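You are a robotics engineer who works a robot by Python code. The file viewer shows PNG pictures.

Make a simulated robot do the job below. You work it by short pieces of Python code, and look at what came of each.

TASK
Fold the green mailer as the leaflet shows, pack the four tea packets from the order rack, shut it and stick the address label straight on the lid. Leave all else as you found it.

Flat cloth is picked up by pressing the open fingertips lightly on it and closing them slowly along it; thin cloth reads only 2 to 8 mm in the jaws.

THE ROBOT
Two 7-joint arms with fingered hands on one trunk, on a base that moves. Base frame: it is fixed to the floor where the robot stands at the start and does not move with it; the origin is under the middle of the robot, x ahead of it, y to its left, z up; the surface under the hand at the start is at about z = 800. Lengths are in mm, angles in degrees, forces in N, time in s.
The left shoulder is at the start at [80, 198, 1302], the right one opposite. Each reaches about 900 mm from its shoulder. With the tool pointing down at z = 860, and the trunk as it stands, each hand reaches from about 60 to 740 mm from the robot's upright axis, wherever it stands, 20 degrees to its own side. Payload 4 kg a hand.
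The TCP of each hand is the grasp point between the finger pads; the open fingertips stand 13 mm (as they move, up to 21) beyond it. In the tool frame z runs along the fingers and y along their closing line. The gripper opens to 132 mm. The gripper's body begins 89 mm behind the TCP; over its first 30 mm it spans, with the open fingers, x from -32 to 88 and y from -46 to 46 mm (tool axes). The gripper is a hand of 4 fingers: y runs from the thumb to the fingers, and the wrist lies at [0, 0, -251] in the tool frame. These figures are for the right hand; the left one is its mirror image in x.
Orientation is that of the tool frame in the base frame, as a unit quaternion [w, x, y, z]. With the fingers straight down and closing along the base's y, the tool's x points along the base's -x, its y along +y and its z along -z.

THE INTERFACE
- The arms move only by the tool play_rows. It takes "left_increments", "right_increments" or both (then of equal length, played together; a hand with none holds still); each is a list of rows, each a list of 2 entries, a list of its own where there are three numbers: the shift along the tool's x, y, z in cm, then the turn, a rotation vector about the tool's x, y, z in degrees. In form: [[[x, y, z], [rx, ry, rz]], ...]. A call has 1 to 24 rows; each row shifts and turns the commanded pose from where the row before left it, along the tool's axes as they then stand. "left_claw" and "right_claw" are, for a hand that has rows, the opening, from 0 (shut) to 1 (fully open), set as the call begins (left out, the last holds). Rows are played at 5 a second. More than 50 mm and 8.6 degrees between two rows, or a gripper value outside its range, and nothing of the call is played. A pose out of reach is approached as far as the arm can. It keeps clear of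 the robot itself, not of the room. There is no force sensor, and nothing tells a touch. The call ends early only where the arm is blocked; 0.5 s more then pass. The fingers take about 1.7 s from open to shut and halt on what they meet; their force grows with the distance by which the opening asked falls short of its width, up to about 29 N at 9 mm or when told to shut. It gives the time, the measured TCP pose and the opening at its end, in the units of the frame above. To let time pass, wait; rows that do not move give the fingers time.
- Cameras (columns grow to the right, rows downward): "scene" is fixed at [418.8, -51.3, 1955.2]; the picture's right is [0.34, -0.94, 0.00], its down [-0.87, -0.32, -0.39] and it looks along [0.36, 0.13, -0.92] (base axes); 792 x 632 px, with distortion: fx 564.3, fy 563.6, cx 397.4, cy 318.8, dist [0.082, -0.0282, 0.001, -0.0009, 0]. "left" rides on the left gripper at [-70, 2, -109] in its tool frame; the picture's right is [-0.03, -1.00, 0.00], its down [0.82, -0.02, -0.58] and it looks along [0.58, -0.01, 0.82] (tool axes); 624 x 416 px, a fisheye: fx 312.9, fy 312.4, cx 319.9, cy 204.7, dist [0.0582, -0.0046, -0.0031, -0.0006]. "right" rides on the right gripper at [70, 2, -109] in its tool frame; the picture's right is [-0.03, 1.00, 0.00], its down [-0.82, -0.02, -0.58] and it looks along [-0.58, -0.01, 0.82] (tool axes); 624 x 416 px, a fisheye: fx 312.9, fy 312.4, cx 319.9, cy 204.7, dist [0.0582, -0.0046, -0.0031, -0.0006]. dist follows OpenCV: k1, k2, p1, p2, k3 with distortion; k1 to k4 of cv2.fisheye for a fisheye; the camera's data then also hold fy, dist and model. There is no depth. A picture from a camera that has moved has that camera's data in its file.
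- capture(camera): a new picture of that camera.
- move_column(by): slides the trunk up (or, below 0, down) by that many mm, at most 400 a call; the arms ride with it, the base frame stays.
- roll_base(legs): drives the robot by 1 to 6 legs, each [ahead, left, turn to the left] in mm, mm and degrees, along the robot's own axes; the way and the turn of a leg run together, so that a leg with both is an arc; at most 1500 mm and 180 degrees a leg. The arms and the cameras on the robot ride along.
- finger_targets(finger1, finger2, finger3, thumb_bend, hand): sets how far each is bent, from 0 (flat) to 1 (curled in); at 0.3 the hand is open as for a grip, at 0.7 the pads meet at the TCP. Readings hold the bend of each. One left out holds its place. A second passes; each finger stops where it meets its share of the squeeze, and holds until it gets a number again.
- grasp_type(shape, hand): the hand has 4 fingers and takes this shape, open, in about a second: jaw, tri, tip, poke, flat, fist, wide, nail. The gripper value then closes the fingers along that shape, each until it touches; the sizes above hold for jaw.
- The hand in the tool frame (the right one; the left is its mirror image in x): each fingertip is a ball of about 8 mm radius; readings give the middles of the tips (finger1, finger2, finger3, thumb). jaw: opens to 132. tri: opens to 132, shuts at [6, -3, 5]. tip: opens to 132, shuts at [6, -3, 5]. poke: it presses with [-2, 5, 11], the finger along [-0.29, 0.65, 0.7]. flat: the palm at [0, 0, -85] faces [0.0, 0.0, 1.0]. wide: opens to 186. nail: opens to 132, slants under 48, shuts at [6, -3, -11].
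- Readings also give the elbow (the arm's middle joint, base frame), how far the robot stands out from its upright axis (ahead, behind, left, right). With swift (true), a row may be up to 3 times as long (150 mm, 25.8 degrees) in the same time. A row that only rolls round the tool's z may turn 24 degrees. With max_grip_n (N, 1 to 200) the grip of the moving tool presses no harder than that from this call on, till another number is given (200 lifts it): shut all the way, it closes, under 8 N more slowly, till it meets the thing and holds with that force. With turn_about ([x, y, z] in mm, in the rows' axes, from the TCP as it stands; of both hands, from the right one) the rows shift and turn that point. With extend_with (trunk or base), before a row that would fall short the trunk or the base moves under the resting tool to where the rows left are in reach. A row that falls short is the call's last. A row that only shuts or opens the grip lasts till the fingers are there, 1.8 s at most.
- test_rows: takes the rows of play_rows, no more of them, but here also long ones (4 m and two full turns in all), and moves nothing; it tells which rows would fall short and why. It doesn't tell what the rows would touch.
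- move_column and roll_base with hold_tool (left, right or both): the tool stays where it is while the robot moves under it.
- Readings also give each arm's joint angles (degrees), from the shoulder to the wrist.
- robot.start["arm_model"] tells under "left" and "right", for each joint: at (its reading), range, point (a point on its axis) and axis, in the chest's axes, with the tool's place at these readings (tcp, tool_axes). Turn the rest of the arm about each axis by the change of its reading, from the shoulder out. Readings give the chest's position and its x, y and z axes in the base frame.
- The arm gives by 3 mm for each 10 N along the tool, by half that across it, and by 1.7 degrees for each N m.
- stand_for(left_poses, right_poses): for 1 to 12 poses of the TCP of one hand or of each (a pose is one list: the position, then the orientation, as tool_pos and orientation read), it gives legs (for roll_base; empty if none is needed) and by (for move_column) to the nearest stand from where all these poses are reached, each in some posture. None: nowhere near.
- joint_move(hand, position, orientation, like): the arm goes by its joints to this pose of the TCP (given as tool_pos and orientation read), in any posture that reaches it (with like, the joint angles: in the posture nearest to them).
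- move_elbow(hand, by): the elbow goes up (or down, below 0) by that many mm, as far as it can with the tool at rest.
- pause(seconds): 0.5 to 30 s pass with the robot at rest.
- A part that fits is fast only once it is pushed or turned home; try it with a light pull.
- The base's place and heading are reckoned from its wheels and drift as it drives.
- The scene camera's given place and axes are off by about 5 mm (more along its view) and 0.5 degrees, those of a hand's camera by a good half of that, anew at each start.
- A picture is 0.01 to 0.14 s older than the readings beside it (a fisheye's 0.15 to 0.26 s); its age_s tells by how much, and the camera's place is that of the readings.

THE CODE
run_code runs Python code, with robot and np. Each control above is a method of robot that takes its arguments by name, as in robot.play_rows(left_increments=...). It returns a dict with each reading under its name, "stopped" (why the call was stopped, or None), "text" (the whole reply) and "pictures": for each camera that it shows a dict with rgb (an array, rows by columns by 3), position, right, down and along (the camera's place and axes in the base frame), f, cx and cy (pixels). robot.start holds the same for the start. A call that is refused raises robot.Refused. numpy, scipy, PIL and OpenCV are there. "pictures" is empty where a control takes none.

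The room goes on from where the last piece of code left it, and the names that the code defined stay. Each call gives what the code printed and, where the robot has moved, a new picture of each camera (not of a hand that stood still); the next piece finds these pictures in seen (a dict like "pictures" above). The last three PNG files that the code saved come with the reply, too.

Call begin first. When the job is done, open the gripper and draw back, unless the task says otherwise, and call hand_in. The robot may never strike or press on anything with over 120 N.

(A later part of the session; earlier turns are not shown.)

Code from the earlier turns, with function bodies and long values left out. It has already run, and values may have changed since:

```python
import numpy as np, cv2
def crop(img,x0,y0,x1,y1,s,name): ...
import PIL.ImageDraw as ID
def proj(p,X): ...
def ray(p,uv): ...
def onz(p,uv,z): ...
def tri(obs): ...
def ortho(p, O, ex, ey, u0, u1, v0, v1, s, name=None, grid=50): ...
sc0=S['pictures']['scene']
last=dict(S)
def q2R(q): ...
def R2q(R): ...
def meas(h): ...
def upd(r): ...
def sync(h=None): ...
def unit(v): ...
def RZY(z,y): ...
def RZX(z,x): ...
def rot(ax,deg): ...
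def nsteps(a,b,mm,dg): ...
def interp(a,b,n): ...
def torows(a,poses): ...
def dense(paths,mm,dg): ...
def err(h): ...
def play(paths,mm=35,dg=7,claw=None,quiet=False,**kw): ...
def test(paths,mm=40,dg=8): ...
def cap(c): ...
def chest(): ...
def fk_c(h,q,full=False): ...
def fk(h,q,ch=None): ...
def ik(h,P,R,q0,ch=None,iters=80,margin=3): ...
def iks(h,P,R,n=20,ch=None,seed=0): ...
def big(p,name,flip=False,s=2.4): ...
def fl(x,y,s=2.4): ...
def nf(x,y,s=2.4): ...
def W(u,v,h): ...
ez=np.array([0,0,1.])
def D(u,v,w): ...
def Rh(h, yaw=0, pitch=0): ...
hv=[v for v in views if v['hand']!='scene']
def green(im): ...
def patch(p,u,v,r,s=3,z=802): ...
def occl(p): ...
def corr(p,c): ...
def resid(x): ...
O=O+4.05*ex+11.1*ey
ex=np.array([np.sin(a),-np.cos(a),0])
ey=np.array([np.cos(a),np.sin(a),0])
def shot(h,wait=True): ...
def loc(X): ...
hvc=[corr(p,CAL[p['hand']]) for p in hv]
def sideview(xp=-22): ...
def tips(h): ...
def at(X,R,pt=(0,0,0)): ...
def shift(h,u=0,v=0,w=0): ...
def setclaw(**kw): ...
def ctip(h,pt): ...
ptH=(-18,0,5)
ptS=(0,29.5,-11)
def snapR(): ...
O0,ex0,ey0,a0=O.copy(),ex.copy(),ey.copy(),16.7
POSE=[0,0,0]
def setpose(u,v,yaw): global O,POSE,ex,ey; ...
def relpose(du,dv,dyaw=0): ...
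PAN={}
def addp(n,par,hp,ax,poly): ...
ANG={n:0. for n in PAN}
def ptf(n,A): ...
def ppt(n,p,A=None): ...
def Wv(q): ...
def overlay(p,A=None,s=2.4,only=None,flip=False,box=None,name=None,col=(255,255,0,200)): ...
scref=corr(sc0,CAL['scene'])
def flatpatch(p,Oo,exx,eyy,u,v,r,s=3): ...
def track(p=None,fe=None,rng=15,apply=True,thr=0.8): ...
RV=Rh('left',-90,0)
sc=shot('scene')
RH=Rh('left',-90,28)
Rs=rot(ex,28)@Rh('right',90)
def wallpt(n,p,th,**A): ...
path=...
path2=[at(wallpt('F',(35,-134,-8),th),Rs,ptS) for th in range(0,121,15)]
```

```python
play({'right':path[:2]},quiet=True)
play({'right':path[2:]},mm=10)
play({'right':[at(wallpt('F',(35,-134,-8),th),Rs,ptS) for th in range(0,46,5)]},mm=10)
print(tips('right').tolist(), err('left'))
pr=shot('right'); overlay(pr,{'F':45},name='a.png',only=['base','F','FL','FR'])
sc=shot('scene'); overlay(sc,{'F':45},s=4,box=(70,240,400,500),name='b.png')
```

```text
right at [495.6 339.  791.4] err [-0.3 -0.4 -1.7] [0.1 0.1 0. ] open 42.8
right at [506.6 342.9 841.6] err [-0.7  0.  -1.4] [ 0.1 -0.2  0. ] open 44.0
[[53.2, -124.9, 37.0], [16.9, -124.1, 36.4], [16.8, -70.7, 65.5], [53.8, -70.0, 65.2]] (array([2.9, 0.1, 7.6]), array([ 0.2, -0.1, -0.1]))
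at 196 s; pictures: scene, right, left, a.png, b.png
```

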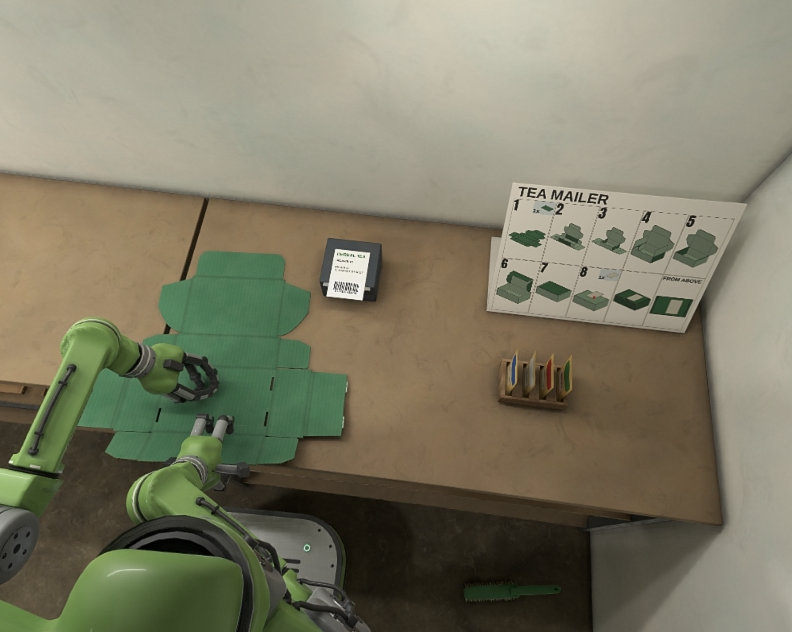

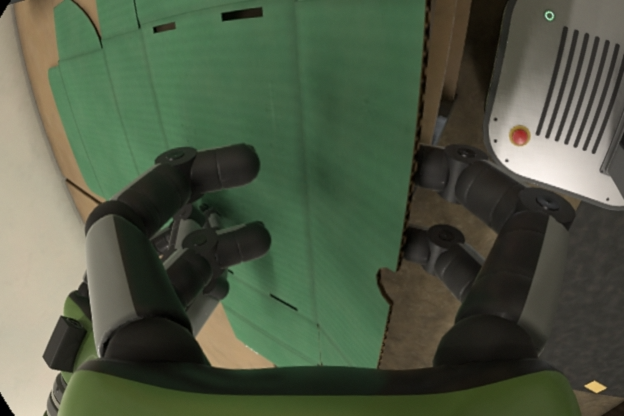

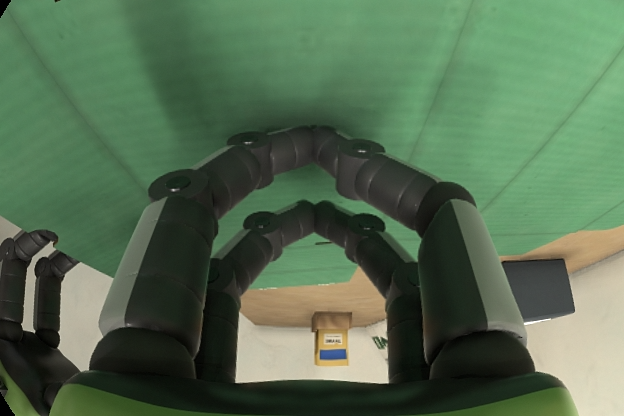

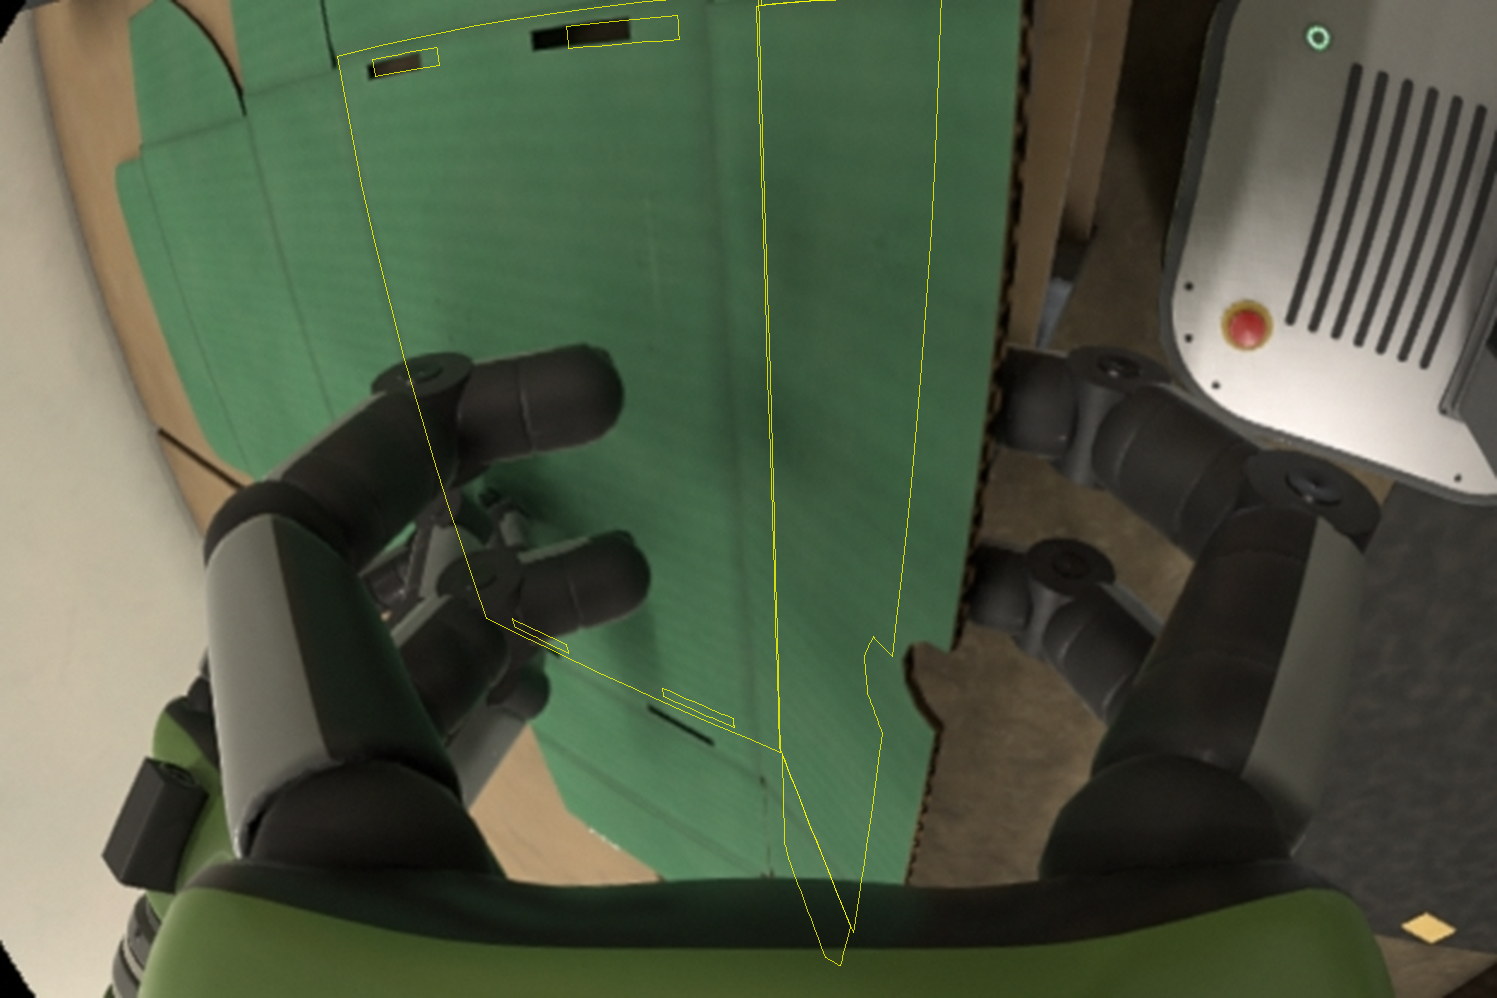

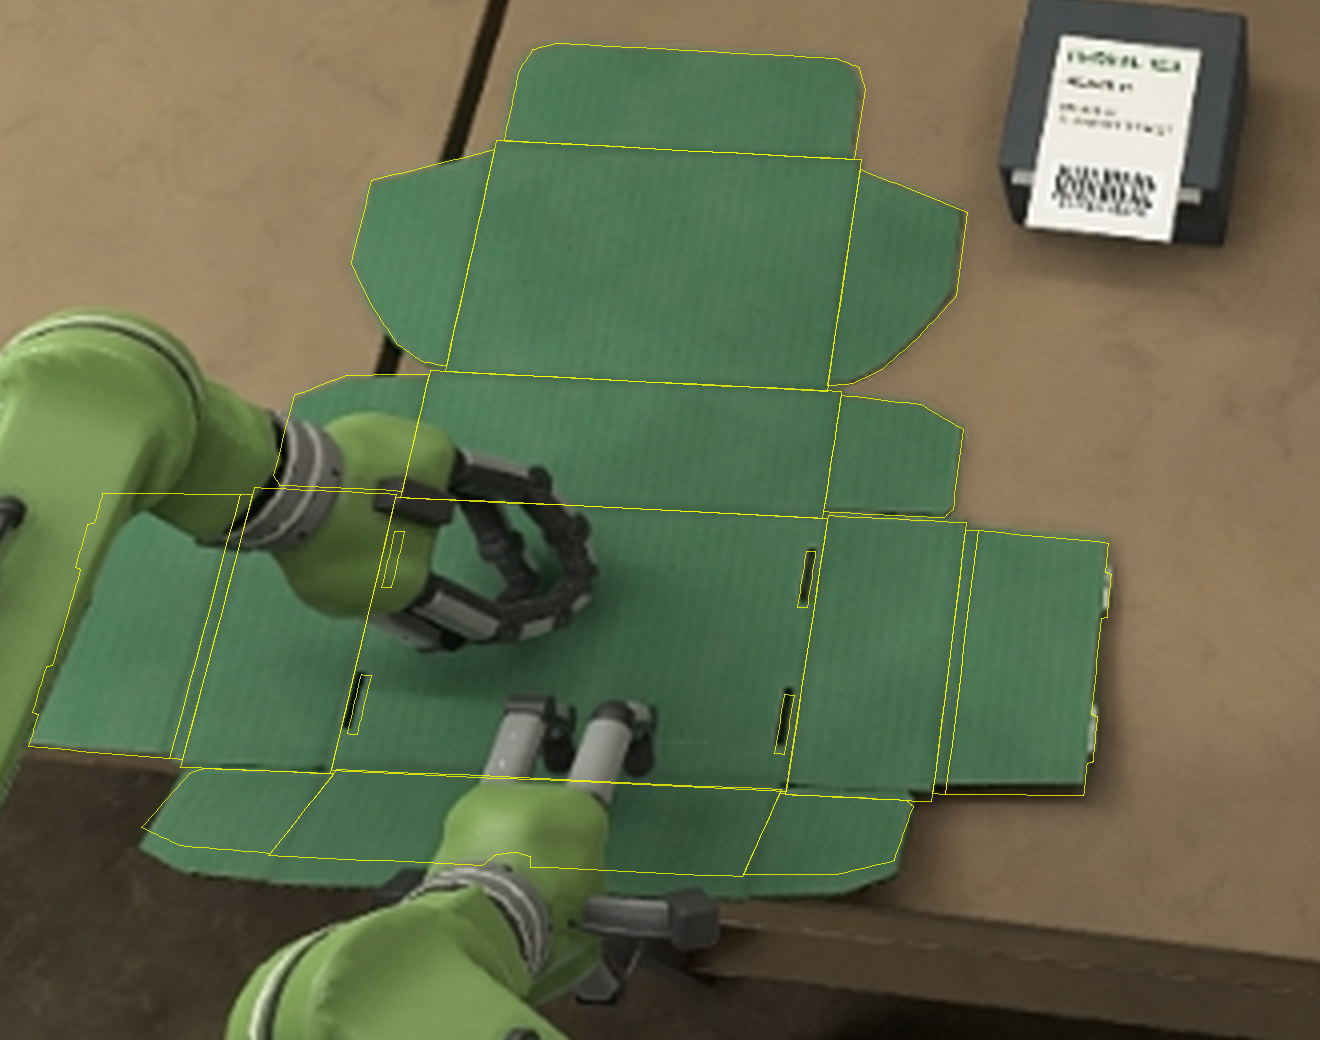

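```python
play({'left':[shift('left',0,0,-1)]},quiet=True)
play({'right':[at(wallpt('F',(35,-132,-8),th),Rs,ptS) for th in range(50,96,5)]},mm=10)
print(tips('right').tolist(), err('left'))
pr=shot('right'); overlay(pr,{'F':90},name='a.png',only=['base','F','FL','FR'])
sc=shot('scene'); track(sc,apply=False); overlay(sc,{'F':90},s=4,box=(70,240,400,500),name='b.png')
```

```text
right at [550.6 355.2 865.1] err [-1.5 -1.3 -1.1] [-0.1  0.   0.1] open 43.2
[[54.2, -78.0, 61.0], [18.0, -78.3, 60.7], [17.8, -24.9, 88.9], [54.8, -24.2, 88.6]] (array([3.4, 0.8, 6.7]), array([ 0.3, -0.4, -0.2]))
track 13 d [0.05 3.98 0.74] res 0.28
at 200 s; pictures: scene, right, a.png, b.png
```

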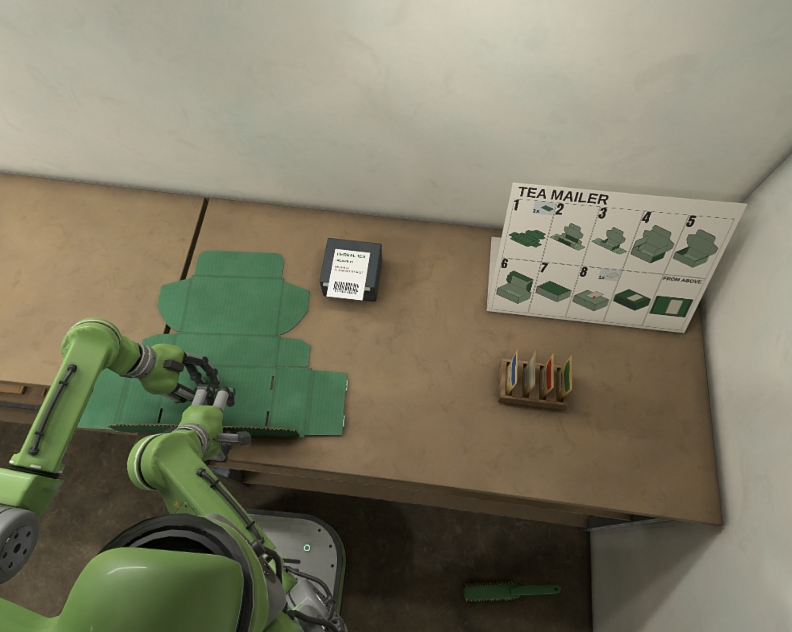

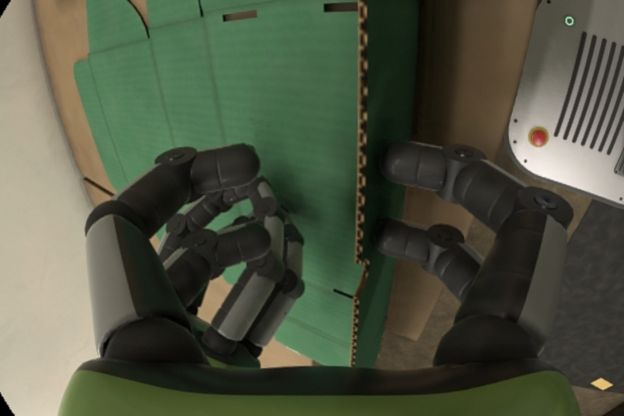

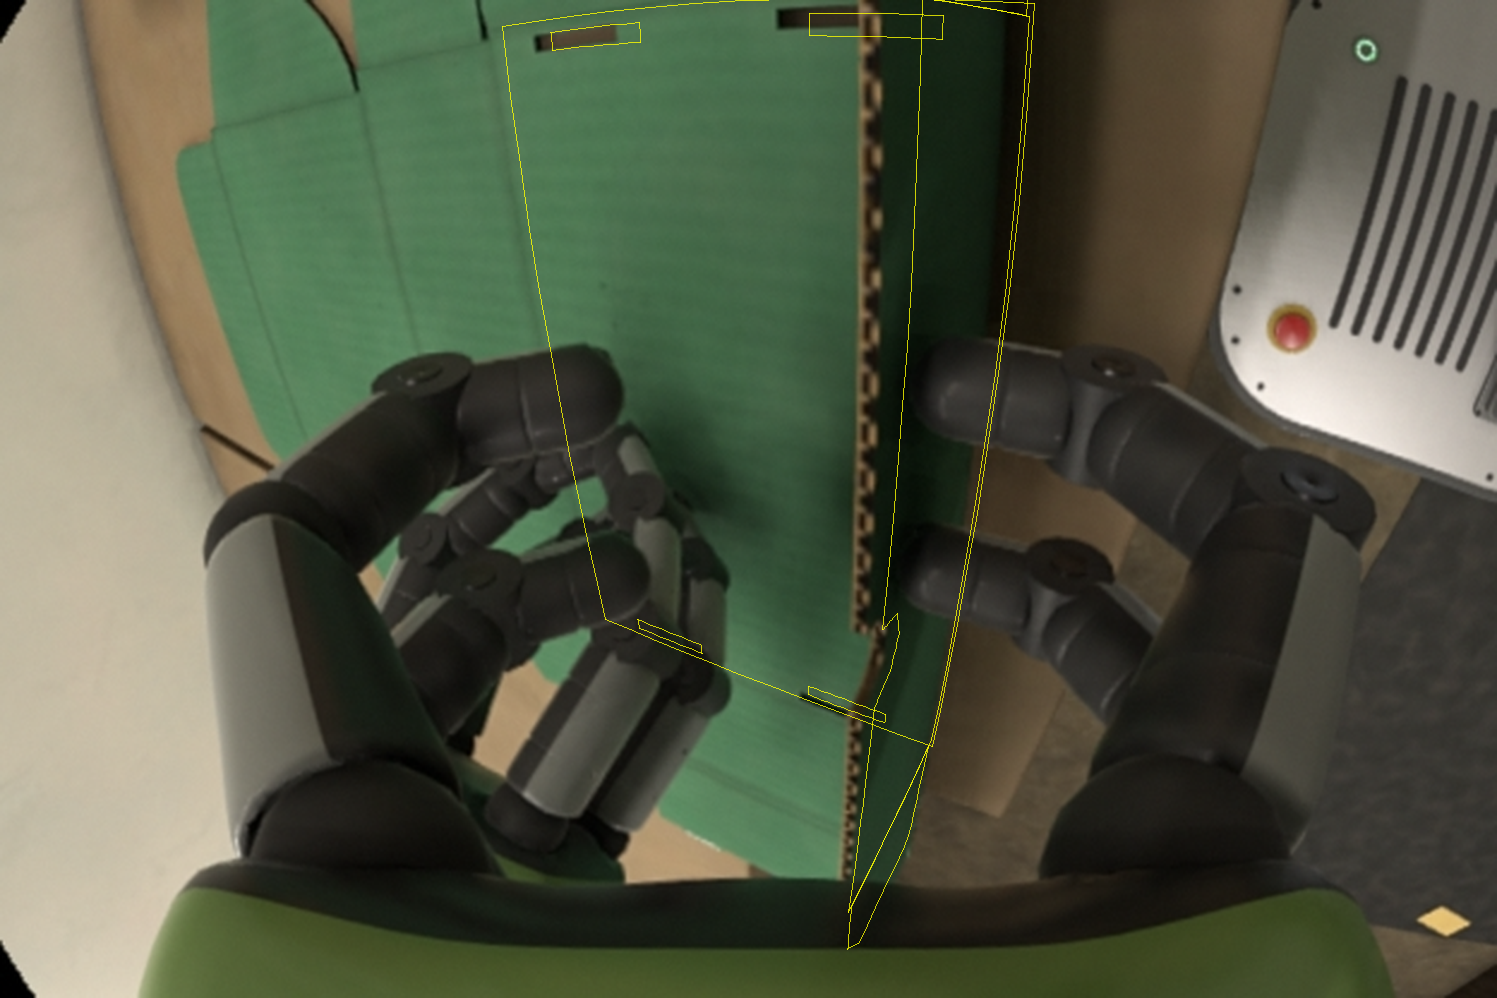

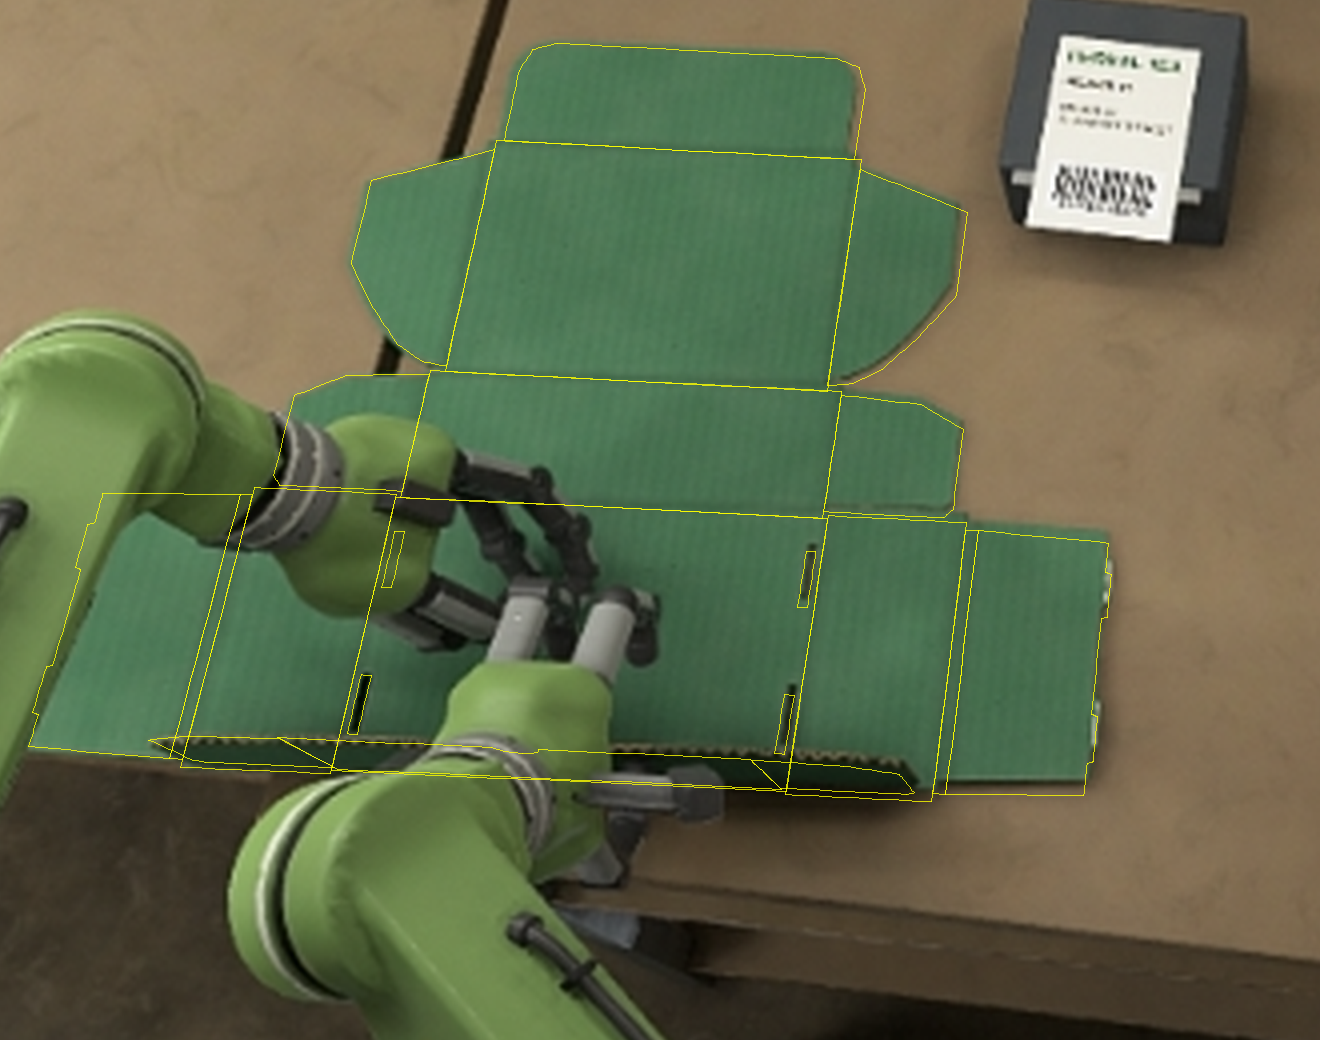

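```python
play({'right':[at(wallpt('F',(35,-136,-8),th),Rs,ptS) for th in range(85,39,-5)]},mm=10)
print(err('left'))
sc=shot('scene'); track(sc)
pr=shot('right')
def multi(p,n,angs,only=None,A=None,**kw):
    s=kw.pop('s',2.4); box=kw.pop('box',None); name=kw.pop('name'); flip=kw.pop('flip',False)
    im=overlay(p,A,s=s,only=['base']); d=ID.Draw(im,'RGBA')
    for k,th in enumerate(angs):
        col=[(255,255,0,200),(0,255,255,200),(255,0,255,200),(255,128,0,200)][k%4]
        for nn in (only or [n]):
            P=ppt(nn,PAN[nn][3],{**(A or {}),n:th})
            for i in range(len(P)):
                L=np.linspace(P[i],P[(i+1)%len(P)],12); uv=(proj(p,Wv(L))+.5)*s-.5
                if np.abs(uv).max()<5000: d.line([tuple(x) for x in uv],fill=col,width=1)
    if box: im=im.crop([int(b*s) for b in box])
    if flip: im=im.rotate(180)
    im.save(name)
multi(pr,'F',[50,60,70,80],name='a.png')
```

```text
right at [502.1 340.5 840. ] err [-0.7 -1.   0.3] [ 0.1 -0.2 -0.1] open 43.0
(array([3.1, 0.4, 4.1]), array([ 0.2, -0.3, -0.1]))
track 16 d [0.04 3.84 0.74] res 0.21
at 203 s; pictures: scene, right, a.png
```

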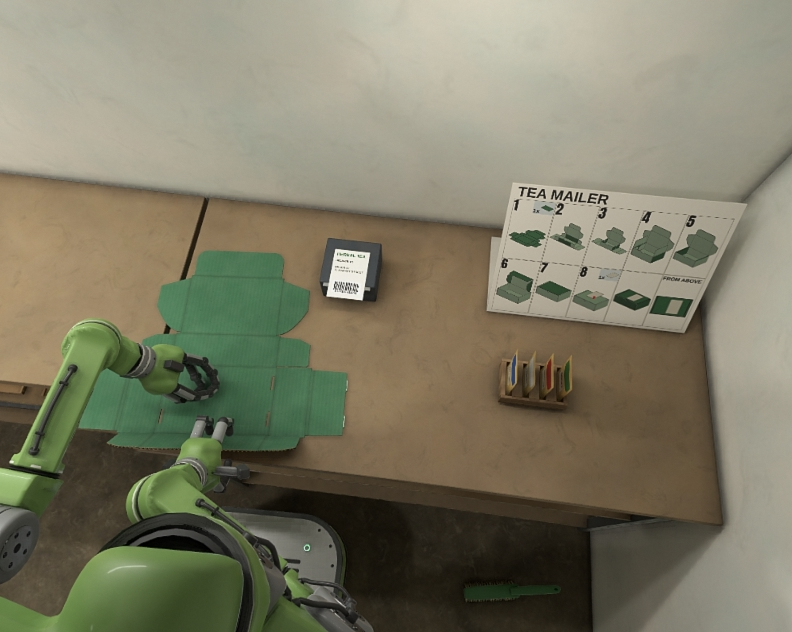

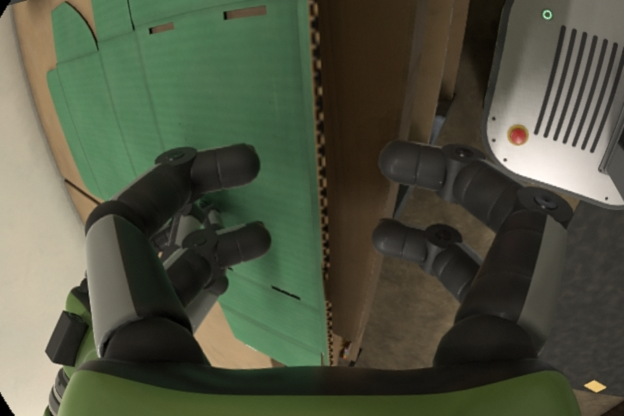

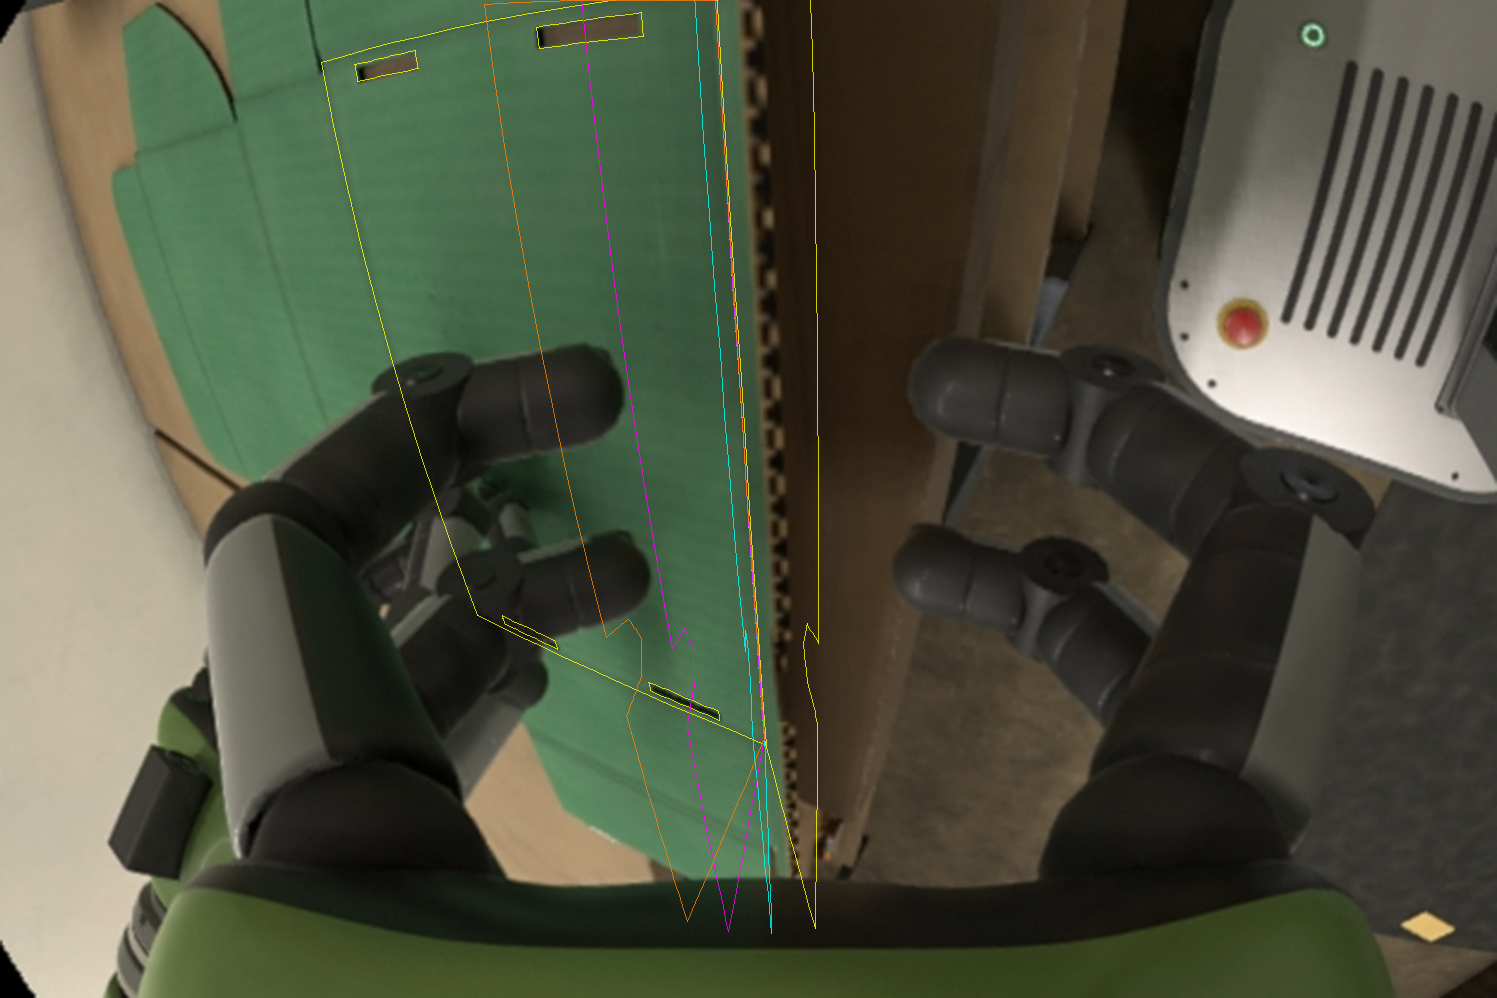

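```python
ANG['F']=56
FT={'jaw':{0:[(37,-37),(22,-6),(6,5)],39:[(53,-42),(43,-8),(27,5)],66:[(58,-45),(54,-11),(41,5)],132:[(61,-46),(72,-14),(74,5)]},
    'nail':{0:[(48,-40),(29,-12),(6,-11)],13:[(55,-43),(37,-14),(14,-11)],44:[(64,-50),(51,-16),(30,-11)],66:[(61,-47),(56,-13),(40,1)],132:[(61,-46),(72,-14),(74,5)]}}
def fchain(shape,op):
    T=FT[shape]; ks=sorted(T); A=np.array([T[k] for k in ks],float)
    return np.array([[np.interp(op,ks,A[:,i,j]) for j in range(2)] for i in range(3)])
def spheres(h,shape,op):
    c=np.vstack([[30,-88],fchain(shape,op)]); S_=[];N=[]
    sx=1 if h=='right' else -1
    for nm,x,sy in (('f1',18,1),('f2',-18,1),('f3',-18,-1),('th',18,-1)):
        for i,(r,n) in enumerate(((10,6),(9,4),(8,3))):
            for t in np.linspace(0,1,n+1)[(1 if i else 0):]:
                q=c[i]+(c[i+1]-c[i])*t; S_.append([sx*x,sy*q[0],q[1],r]); N.append(nm+('tip' if (i==2 and t==1) else 'abc'[i]))
    for x in (-22,0,22):
        for y in (-34,-11,11,34):
            for z in (-101,-126): S_.append([x,y,z,13]); N.append('palm')
    for z in (-150,-175,-200): S_.append([0,0,z,40]); N.append('neck')
    S_.append([0,0,-251,62]); N.append('wrist')
    S_.append([sx*74,0,-114,19]); N.append('cam')
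    for t in (0.3,0.6,0.9): S_.append([sx*(74-30*t),0,-114-60*t,10]); N.append('cam')
    S_.append([-sx*36,0,-115,12]); N.append('palm')
    return np.array(S_,float),N
def clear(h,pose,shape,op,A=None,skip=(),n=4,panels=None):
    S_,N=spheres(h,shape,op); X=pose[0]+S_[:,:3]@pose[1].T; d0=X-np.array([O[0],O[1],800.]); Q=np.stack([d0@ex,d0@ey,d0@ez],1)
    res={}
    for pn in (panels or PAN):
        R,t=ptf(pn,{**ANG,**(A or {})}); L=(Q-t)@R; poly=PAN[pn][3][:,:2].astype(np.float32)
        for k in range(len(L)):
            if abs(L[k,2]-1)-S_[k,3]>40: continue
            dd=max(0,-cv2.pointPolygonTest(poly,(float(L[k,0]),float(L[k,1])),True))
            d=np.hypot(dd,max(abs(L[k,2]-1)-1,0))-S_[k,3]
            key=(N[k],pn)
            if d<res.get(key,1e9): res[key]=d
    d1=X-O0; Q0=np.stack([d1@ex0,d1@ey0,d1@ez],1)
    for k in range(len(Q0)):
        u,v,w=Q0[k]; edge=-185-0.065*u if u>-141-S_[k,3] else -72-0.065*(u+141)
        d=np.hypot(max(edge-v,0),max(w,0))-S_[k,3]; key=(N[k],'table')
        if d<res.get(key,1e9): res[key]=d
        if DISP is not None:
            d=np.linalg.norm(np.maximum(np.maximum(DISP[0]-Q0[k],Q0[k]-DISP[1]),0))-S_[k,3]; key=(N[k],'disp')
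            if d<res.get(key,1e9): res[key]=d
    out=sorted([(round(float(d),1),k[0]+'-'+k[1]) for k,d in res.items() if not any(s in k[0]+'-'+k[1] for s in skip)])
    return out[:n]
DISP=None
# label holder: triangulate the label's corners
crop(hv[0]['rgb'],200,240,360,370,6,'a.png'); crop(hv[4]['rgb'],30,0,220,140,6,'b.png'); crop(sc0['rgb'],310,230,395,312,10,'c.png')
```

```text
at 203 s; pictures: a.png, b.png, c.png
```

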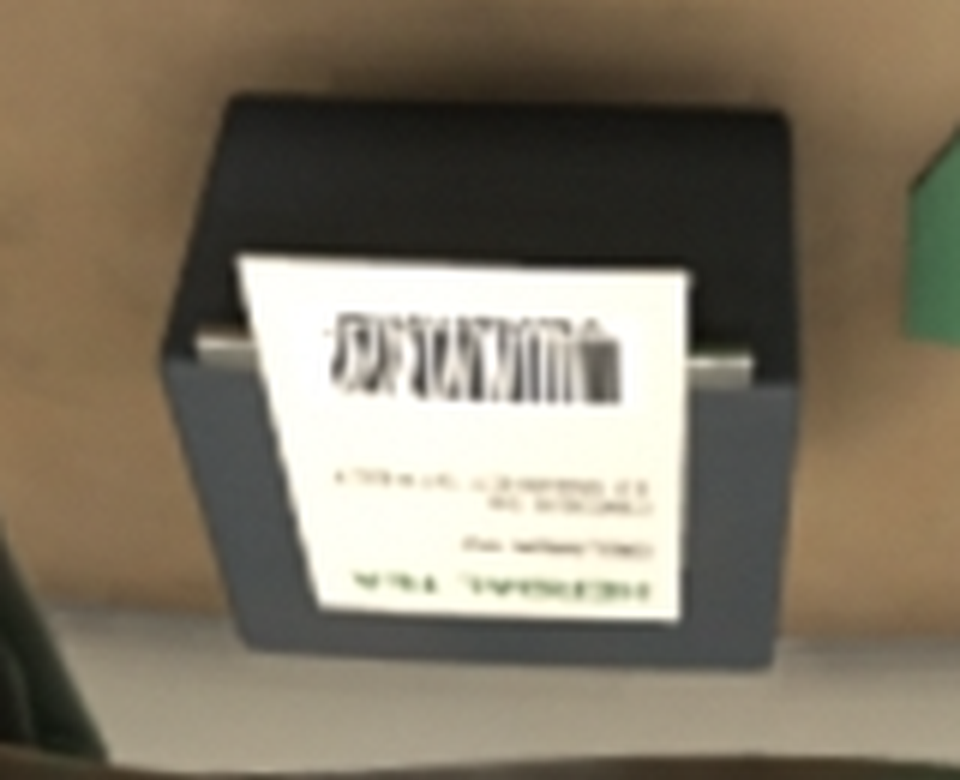

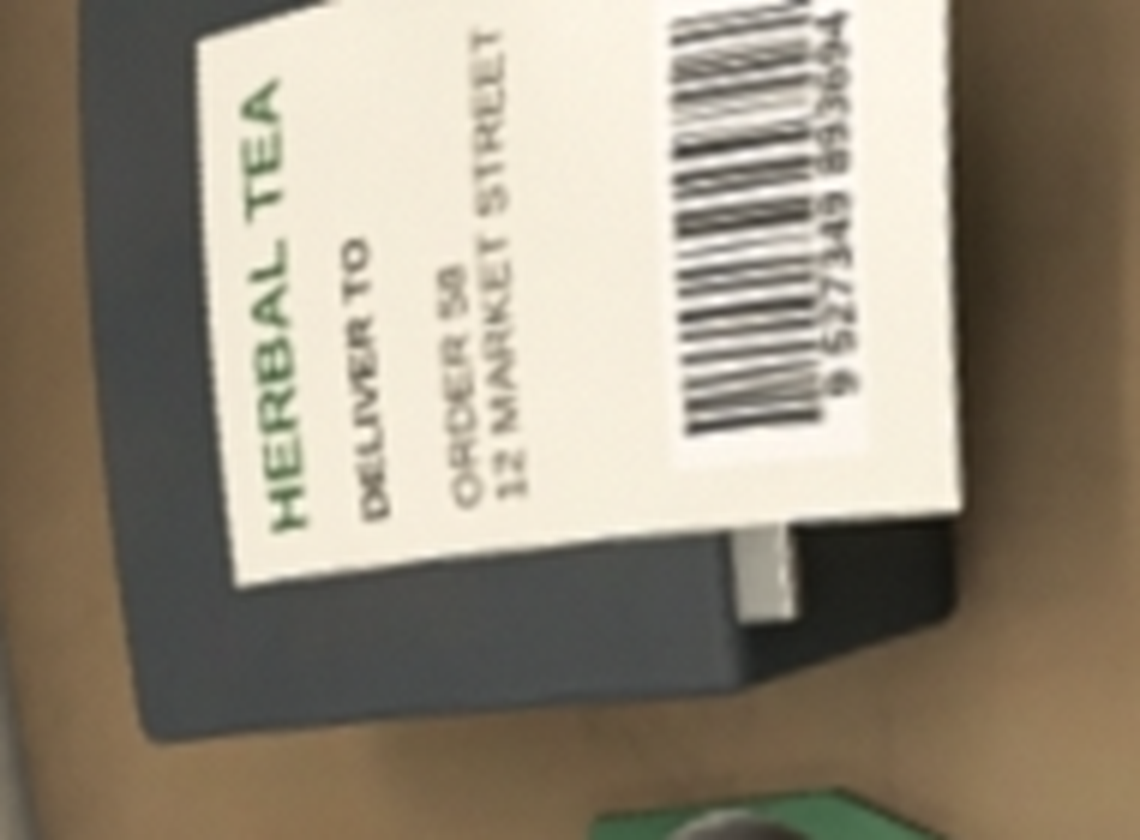

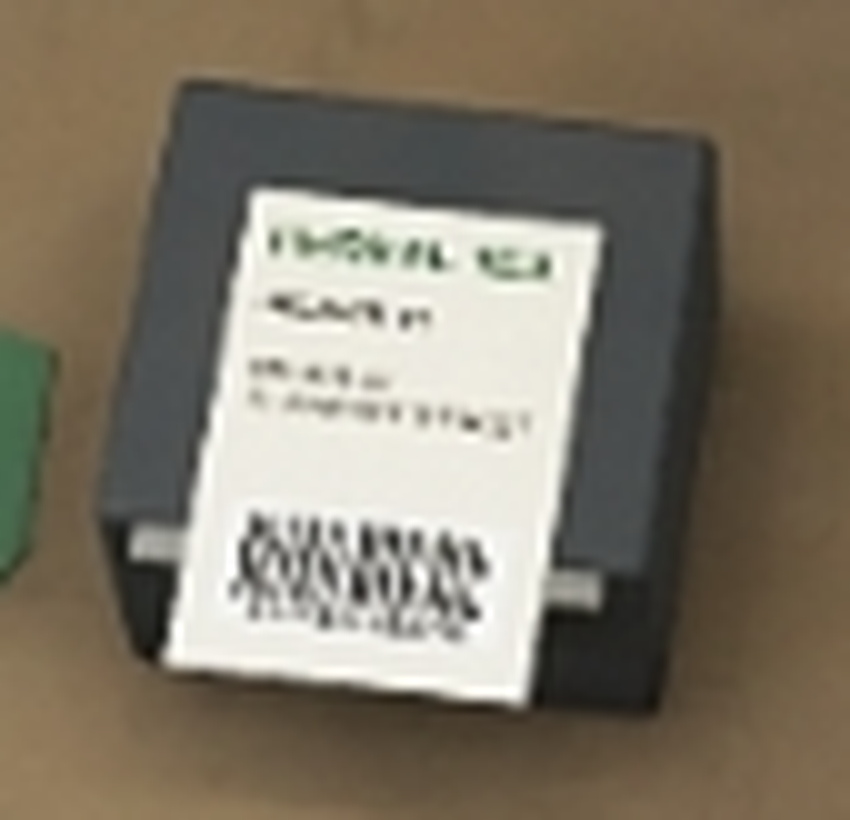

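```python
def cp_(x0,y0,s,x,y): return (x0+(x+.5)/s-.5,y0+(y+.5)/s-.5)
def loc0(X): d=np.array(X)-O0; return np.round([d@ex0,d@ey0,d@ez],1)
LAB={}
for n,a,b,c in [('FL',(690,272),(961,513),(163,665)),('BL',(680,621),(236,586),(252,186)),('BR',(320,608),(196,41),(604,228)),('FR',(237,256),None,(528,706)),('dFL',(799,388),(745,690),(99,510)),('dBL',(773,668),(145,742),(180,80)),('dFR',(163,362),None,(645,570))]:
    ob=[(hvc[0],cp_(200,240,6,*a)),(scref,cp_(310,230,10,*c))]+([(hvc[4],cp_(30,0,6,*b))] if b else [])
    X,e=tri(ob); LAB[n]=X; print(n,loc0(X),e)
```

```text
FL [208.1 143.6  71.5] [0.1, 0.5, 0.5]
BL [215.3 258.4  72.8] [0.1, 0.1, 0.2]
BR [292.  253.1  73.1] [0.3, 0.6, 0.6]
FR [285.4 138.2  72.2] [0.1, 0.1]
dFL [189.9 178.7  70.2] [0.2, 0.9, 1.0]
dBL [196.1 285.9  69.9] [0.2, 0.4, 0.4]
dFR [307.4 172.6  69.2] [0.2, 0.2]
at 203 s; pictures: none, as the robot has not moved
```

```python
DISP=(np.array([188,136,0.]),np.array([316,288,75.]))
def MM(): return np.stack([ex,ey,ez],1)
def prot(n,A): return MM()@ptf(n,{**ANG,**A})[0]@MM().T
def reach(h,poses,dz=0,q0=None):
    c,C=chest(); ch=(c+ez*dz,C); q=np.array(q0 if q0 is not None else last[h+'_joint angles']); out=[]
    for P,R in poses:
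        # model offset: the model's tool lies about 10 mm short
        q,e=ik(h,P-R@np.zeros(3),R,q,ch,iters=150); out.append((round(e,1),q.round(0).astype(int).tolist()))
    return out
ptN=(0,-29.5,-11)
Rw=rot(ez,15)@rot(ey,-52)@Rh('left',0)
def lpose(th,roll=None,pu=-135,pv=215):
    X=Wv(ppt('lid',(pu,pv,-8),{'B':th,'lid':0})); r=th if roll is None else roll
    return at(X,rot(ex,r)@Rw,ptN)
for th in (20,35,50,65,80,95):
    print(th,clear('left',lpose(th),'nail',44,{'B':th}))
for dz in (0,-100,-160):
    print(dz); 
    for r in reach('left',[lpose(th) for th in (20,35,50,65,80,95)],dz): print('  ',r)
```

```text
20 [(0.4, 'f3tip-WL'), (0.4, 'thtip-WL'), (4.9, 'f3c-WL'), (4.9, 'thc-WL')]
35 [(0.4, 'f3tip-WL'), (0.4, 'thtip-WL'), (4.9, 'f3c-WL'), (4.9, 'thc-WL')]
50 [(0.4, 'f3tip-WL'), (0.4, 'thtip-WL'), (4.9, 'f3c-WL'), (4.9, 'thc-WL')]
65 [(0.4, 'f3tip-WL'), (0.4, 'thtip-WL'), (4.9, 'f3c-WL'), (4.9, 'thc-WL')]
80 [(0.4, 'f3tip-WL'), (0.4, 'thtip-WL'), (4.9, 'f3c-WL'), (4.9, 'thc-WL')]
95 [(0.4, 'f3tip-WL'), (0.4, 'thtip-WL'), (4.9, 'f3c-WL'), (4.9, 'thc-WL')]
0
   (0.0, [18, 4, 43, 26, 87, -84, -97])
   (0.0, [20, -11, 50, 37, 94, -82, -109])
   (0.0, [22, -21, 52, 47, 103, -81, -124])
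   (0.2, [25, -27, 49, 53, 115, -84, -141])
   (0.2, [28, -29, 43, 56, 128, -93, -157])
   (0.2, [31, -26, 35, 55, 142, -106, -169])
-100
   (0.0, [18, -7, 61, 35, 87, -94, -79])
   (0.2, [20, -20, 65, 47, 92, -89, -92])
   (0.2, [22, -31, 66, 57, 100, -86, -107])
   (0.2, [25, -38, 62, 65, 110, -85, -125])
   (0.2, [28, -41, 57, 70, 123, -90, -142])
   (0.3, [31, -41, 50, 70, 137, -100, -157])
-160
   (0.0, [18, -10, 69, 37, 89, -99, -69])
   (0.1, [20, -23, 73, 50, 92, -94, -82])
   (0.2, [23, -34, 73, 61, 98, -89, -98])
   (0.3, [25, -42, 70, 71, 108, -86, -116])
   (0.2, [28, -46, 64, 77, 121, -89, -134])
   (0.2, [31, -47, 57, 78, 135, -96, -150])
at 203 s; pictures: none, as the robot has not moved
```

```python
play({'left':[shift('left',0,0,70)]},quiet=True)
pS=at(W(-215,190,70),rot(ex,15)@Rw,ptN)
path=[at(W(-150,80,130),Rh('left',-45,20)),pS]
print(test({'left':path}))
play({'left':path})
upd(robot.grasp_type(shape='nail',hand='left')); setclaw(left=0.33)
print(last['left_fingertips'],last['left_joint angles'])
Rs=rot(ex,28)@Rh('right',90)
ptF=(0,-29.5,-11)
play({'right':[at(wallpt('F',(35,-131,11),th),Rs,ptF) for th in (66,60,55,50,45,40,35,30)]},mm=5)
pl=shot('left'); big(pl,'a.png',True)
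```

```text
every row is in reach
left fingertips at the last pose, as now bent (base frame): [[703.0, 626.0, 887.0], [732.0, 645.0, 894.0], [731.0, 651.0, 887.0], [701.0, 632.0, 879.0]]
left at [714.5 641.5 887.7] err [ 0.9 -1.  -0. ] [-0.1 -0.1 -0. ] open 0.0
[[-17.7, 20.5, -13.4], [19.0, 19.9, -14.2], [17.2, -21.2, -13.9], [-17.6, -26.1, -10.3]] [28.1, 3.5, 45.7, 27.8, 88.9, -99.6, -87.8]
right at [466.7 329.7 816.1] err [0.8 1.3 0.3] [ 0.3  0.1 -0.2] open 43.1
at 215 s; pictures: scene, right, left, a.png
```

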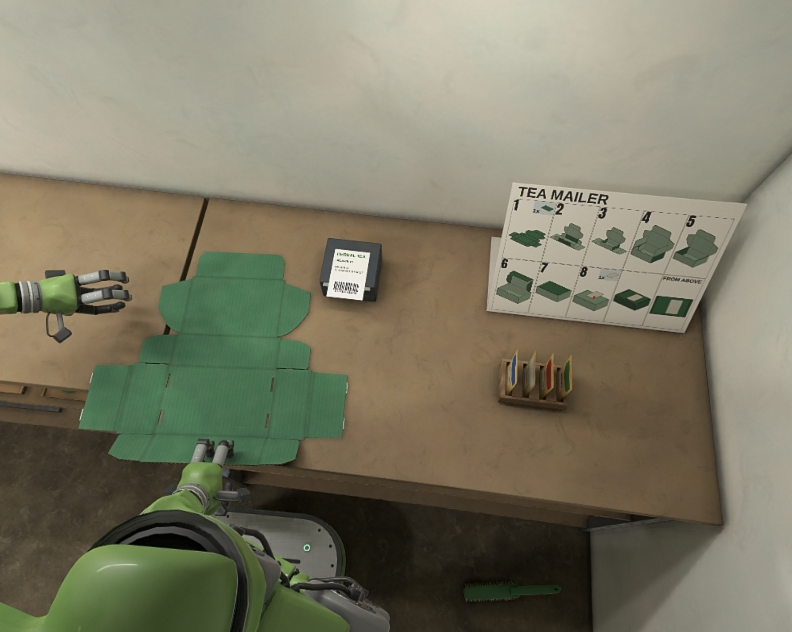

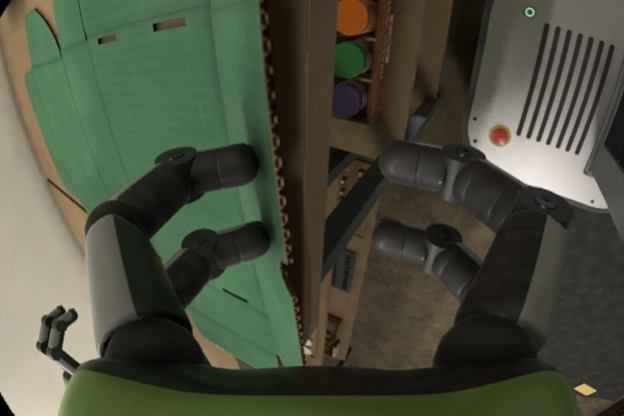

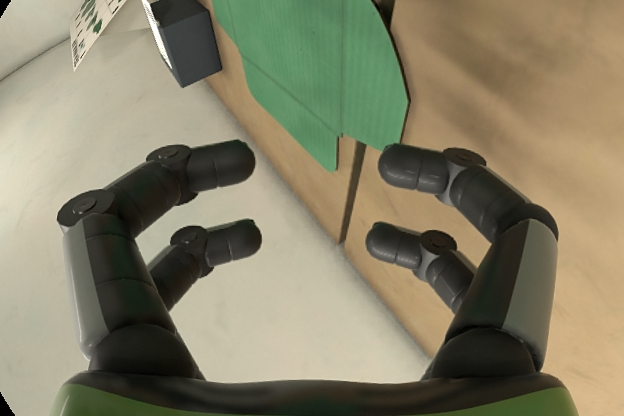

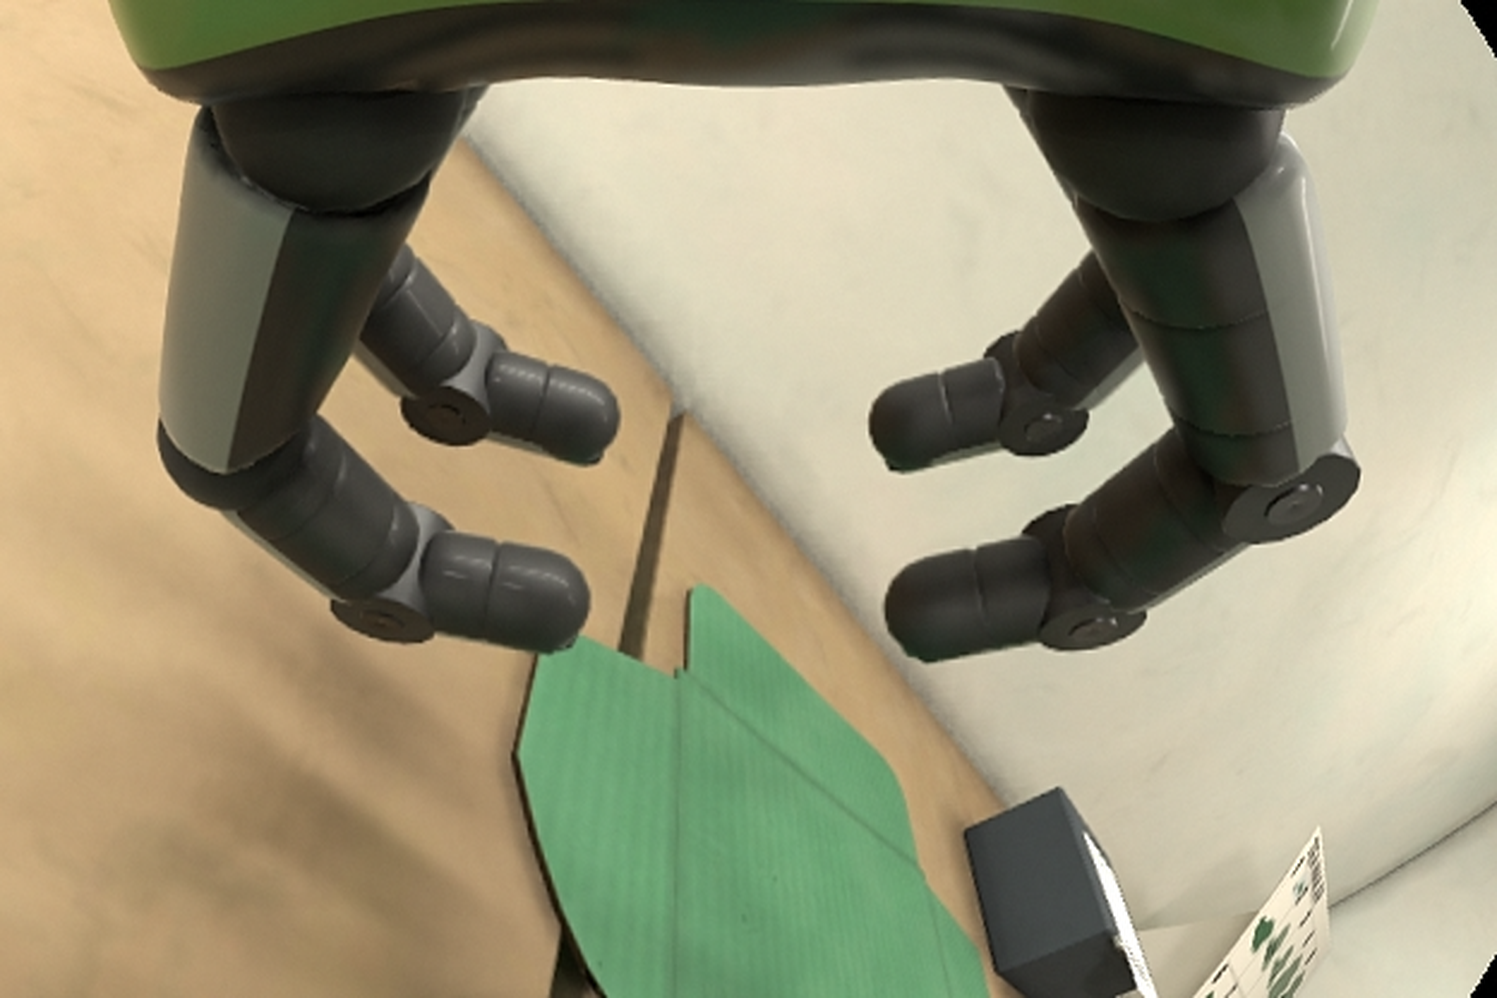

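```python
sc=shot('scene'); track(sc,apply=False); overlay(sc,{'F':30},s=4,box=(70,240,400,500),name='a.png')
pr=shot('right'); overlay(pr,{'F':30},name='b.png')
overlay(pl,{'F':30},name='c.png',flip=True)
print(err('right'),tips('right').tolist(), last['left_fingertips'])
```

```text
track 21 d [ 0.1  -2.96 -0.44] res 0.29
(array([0.6, 1.7, 0.3]), array([ 0.2,  0. , -0.2])) [[51.7, -170.2, 11.9], [15.3, -168.2, 11.6], [15.7, -116.9, 39.9], [51.7, -116.5, 39.7]] [[-18.4, 29.1, -11.0], [17.4, 30.6, -11.0], [17.5, -29.7, -11.1], [-18.0, -29.8, -11.1]]
at 216 s; pictures: scene, a.png, b.png, c.png
```

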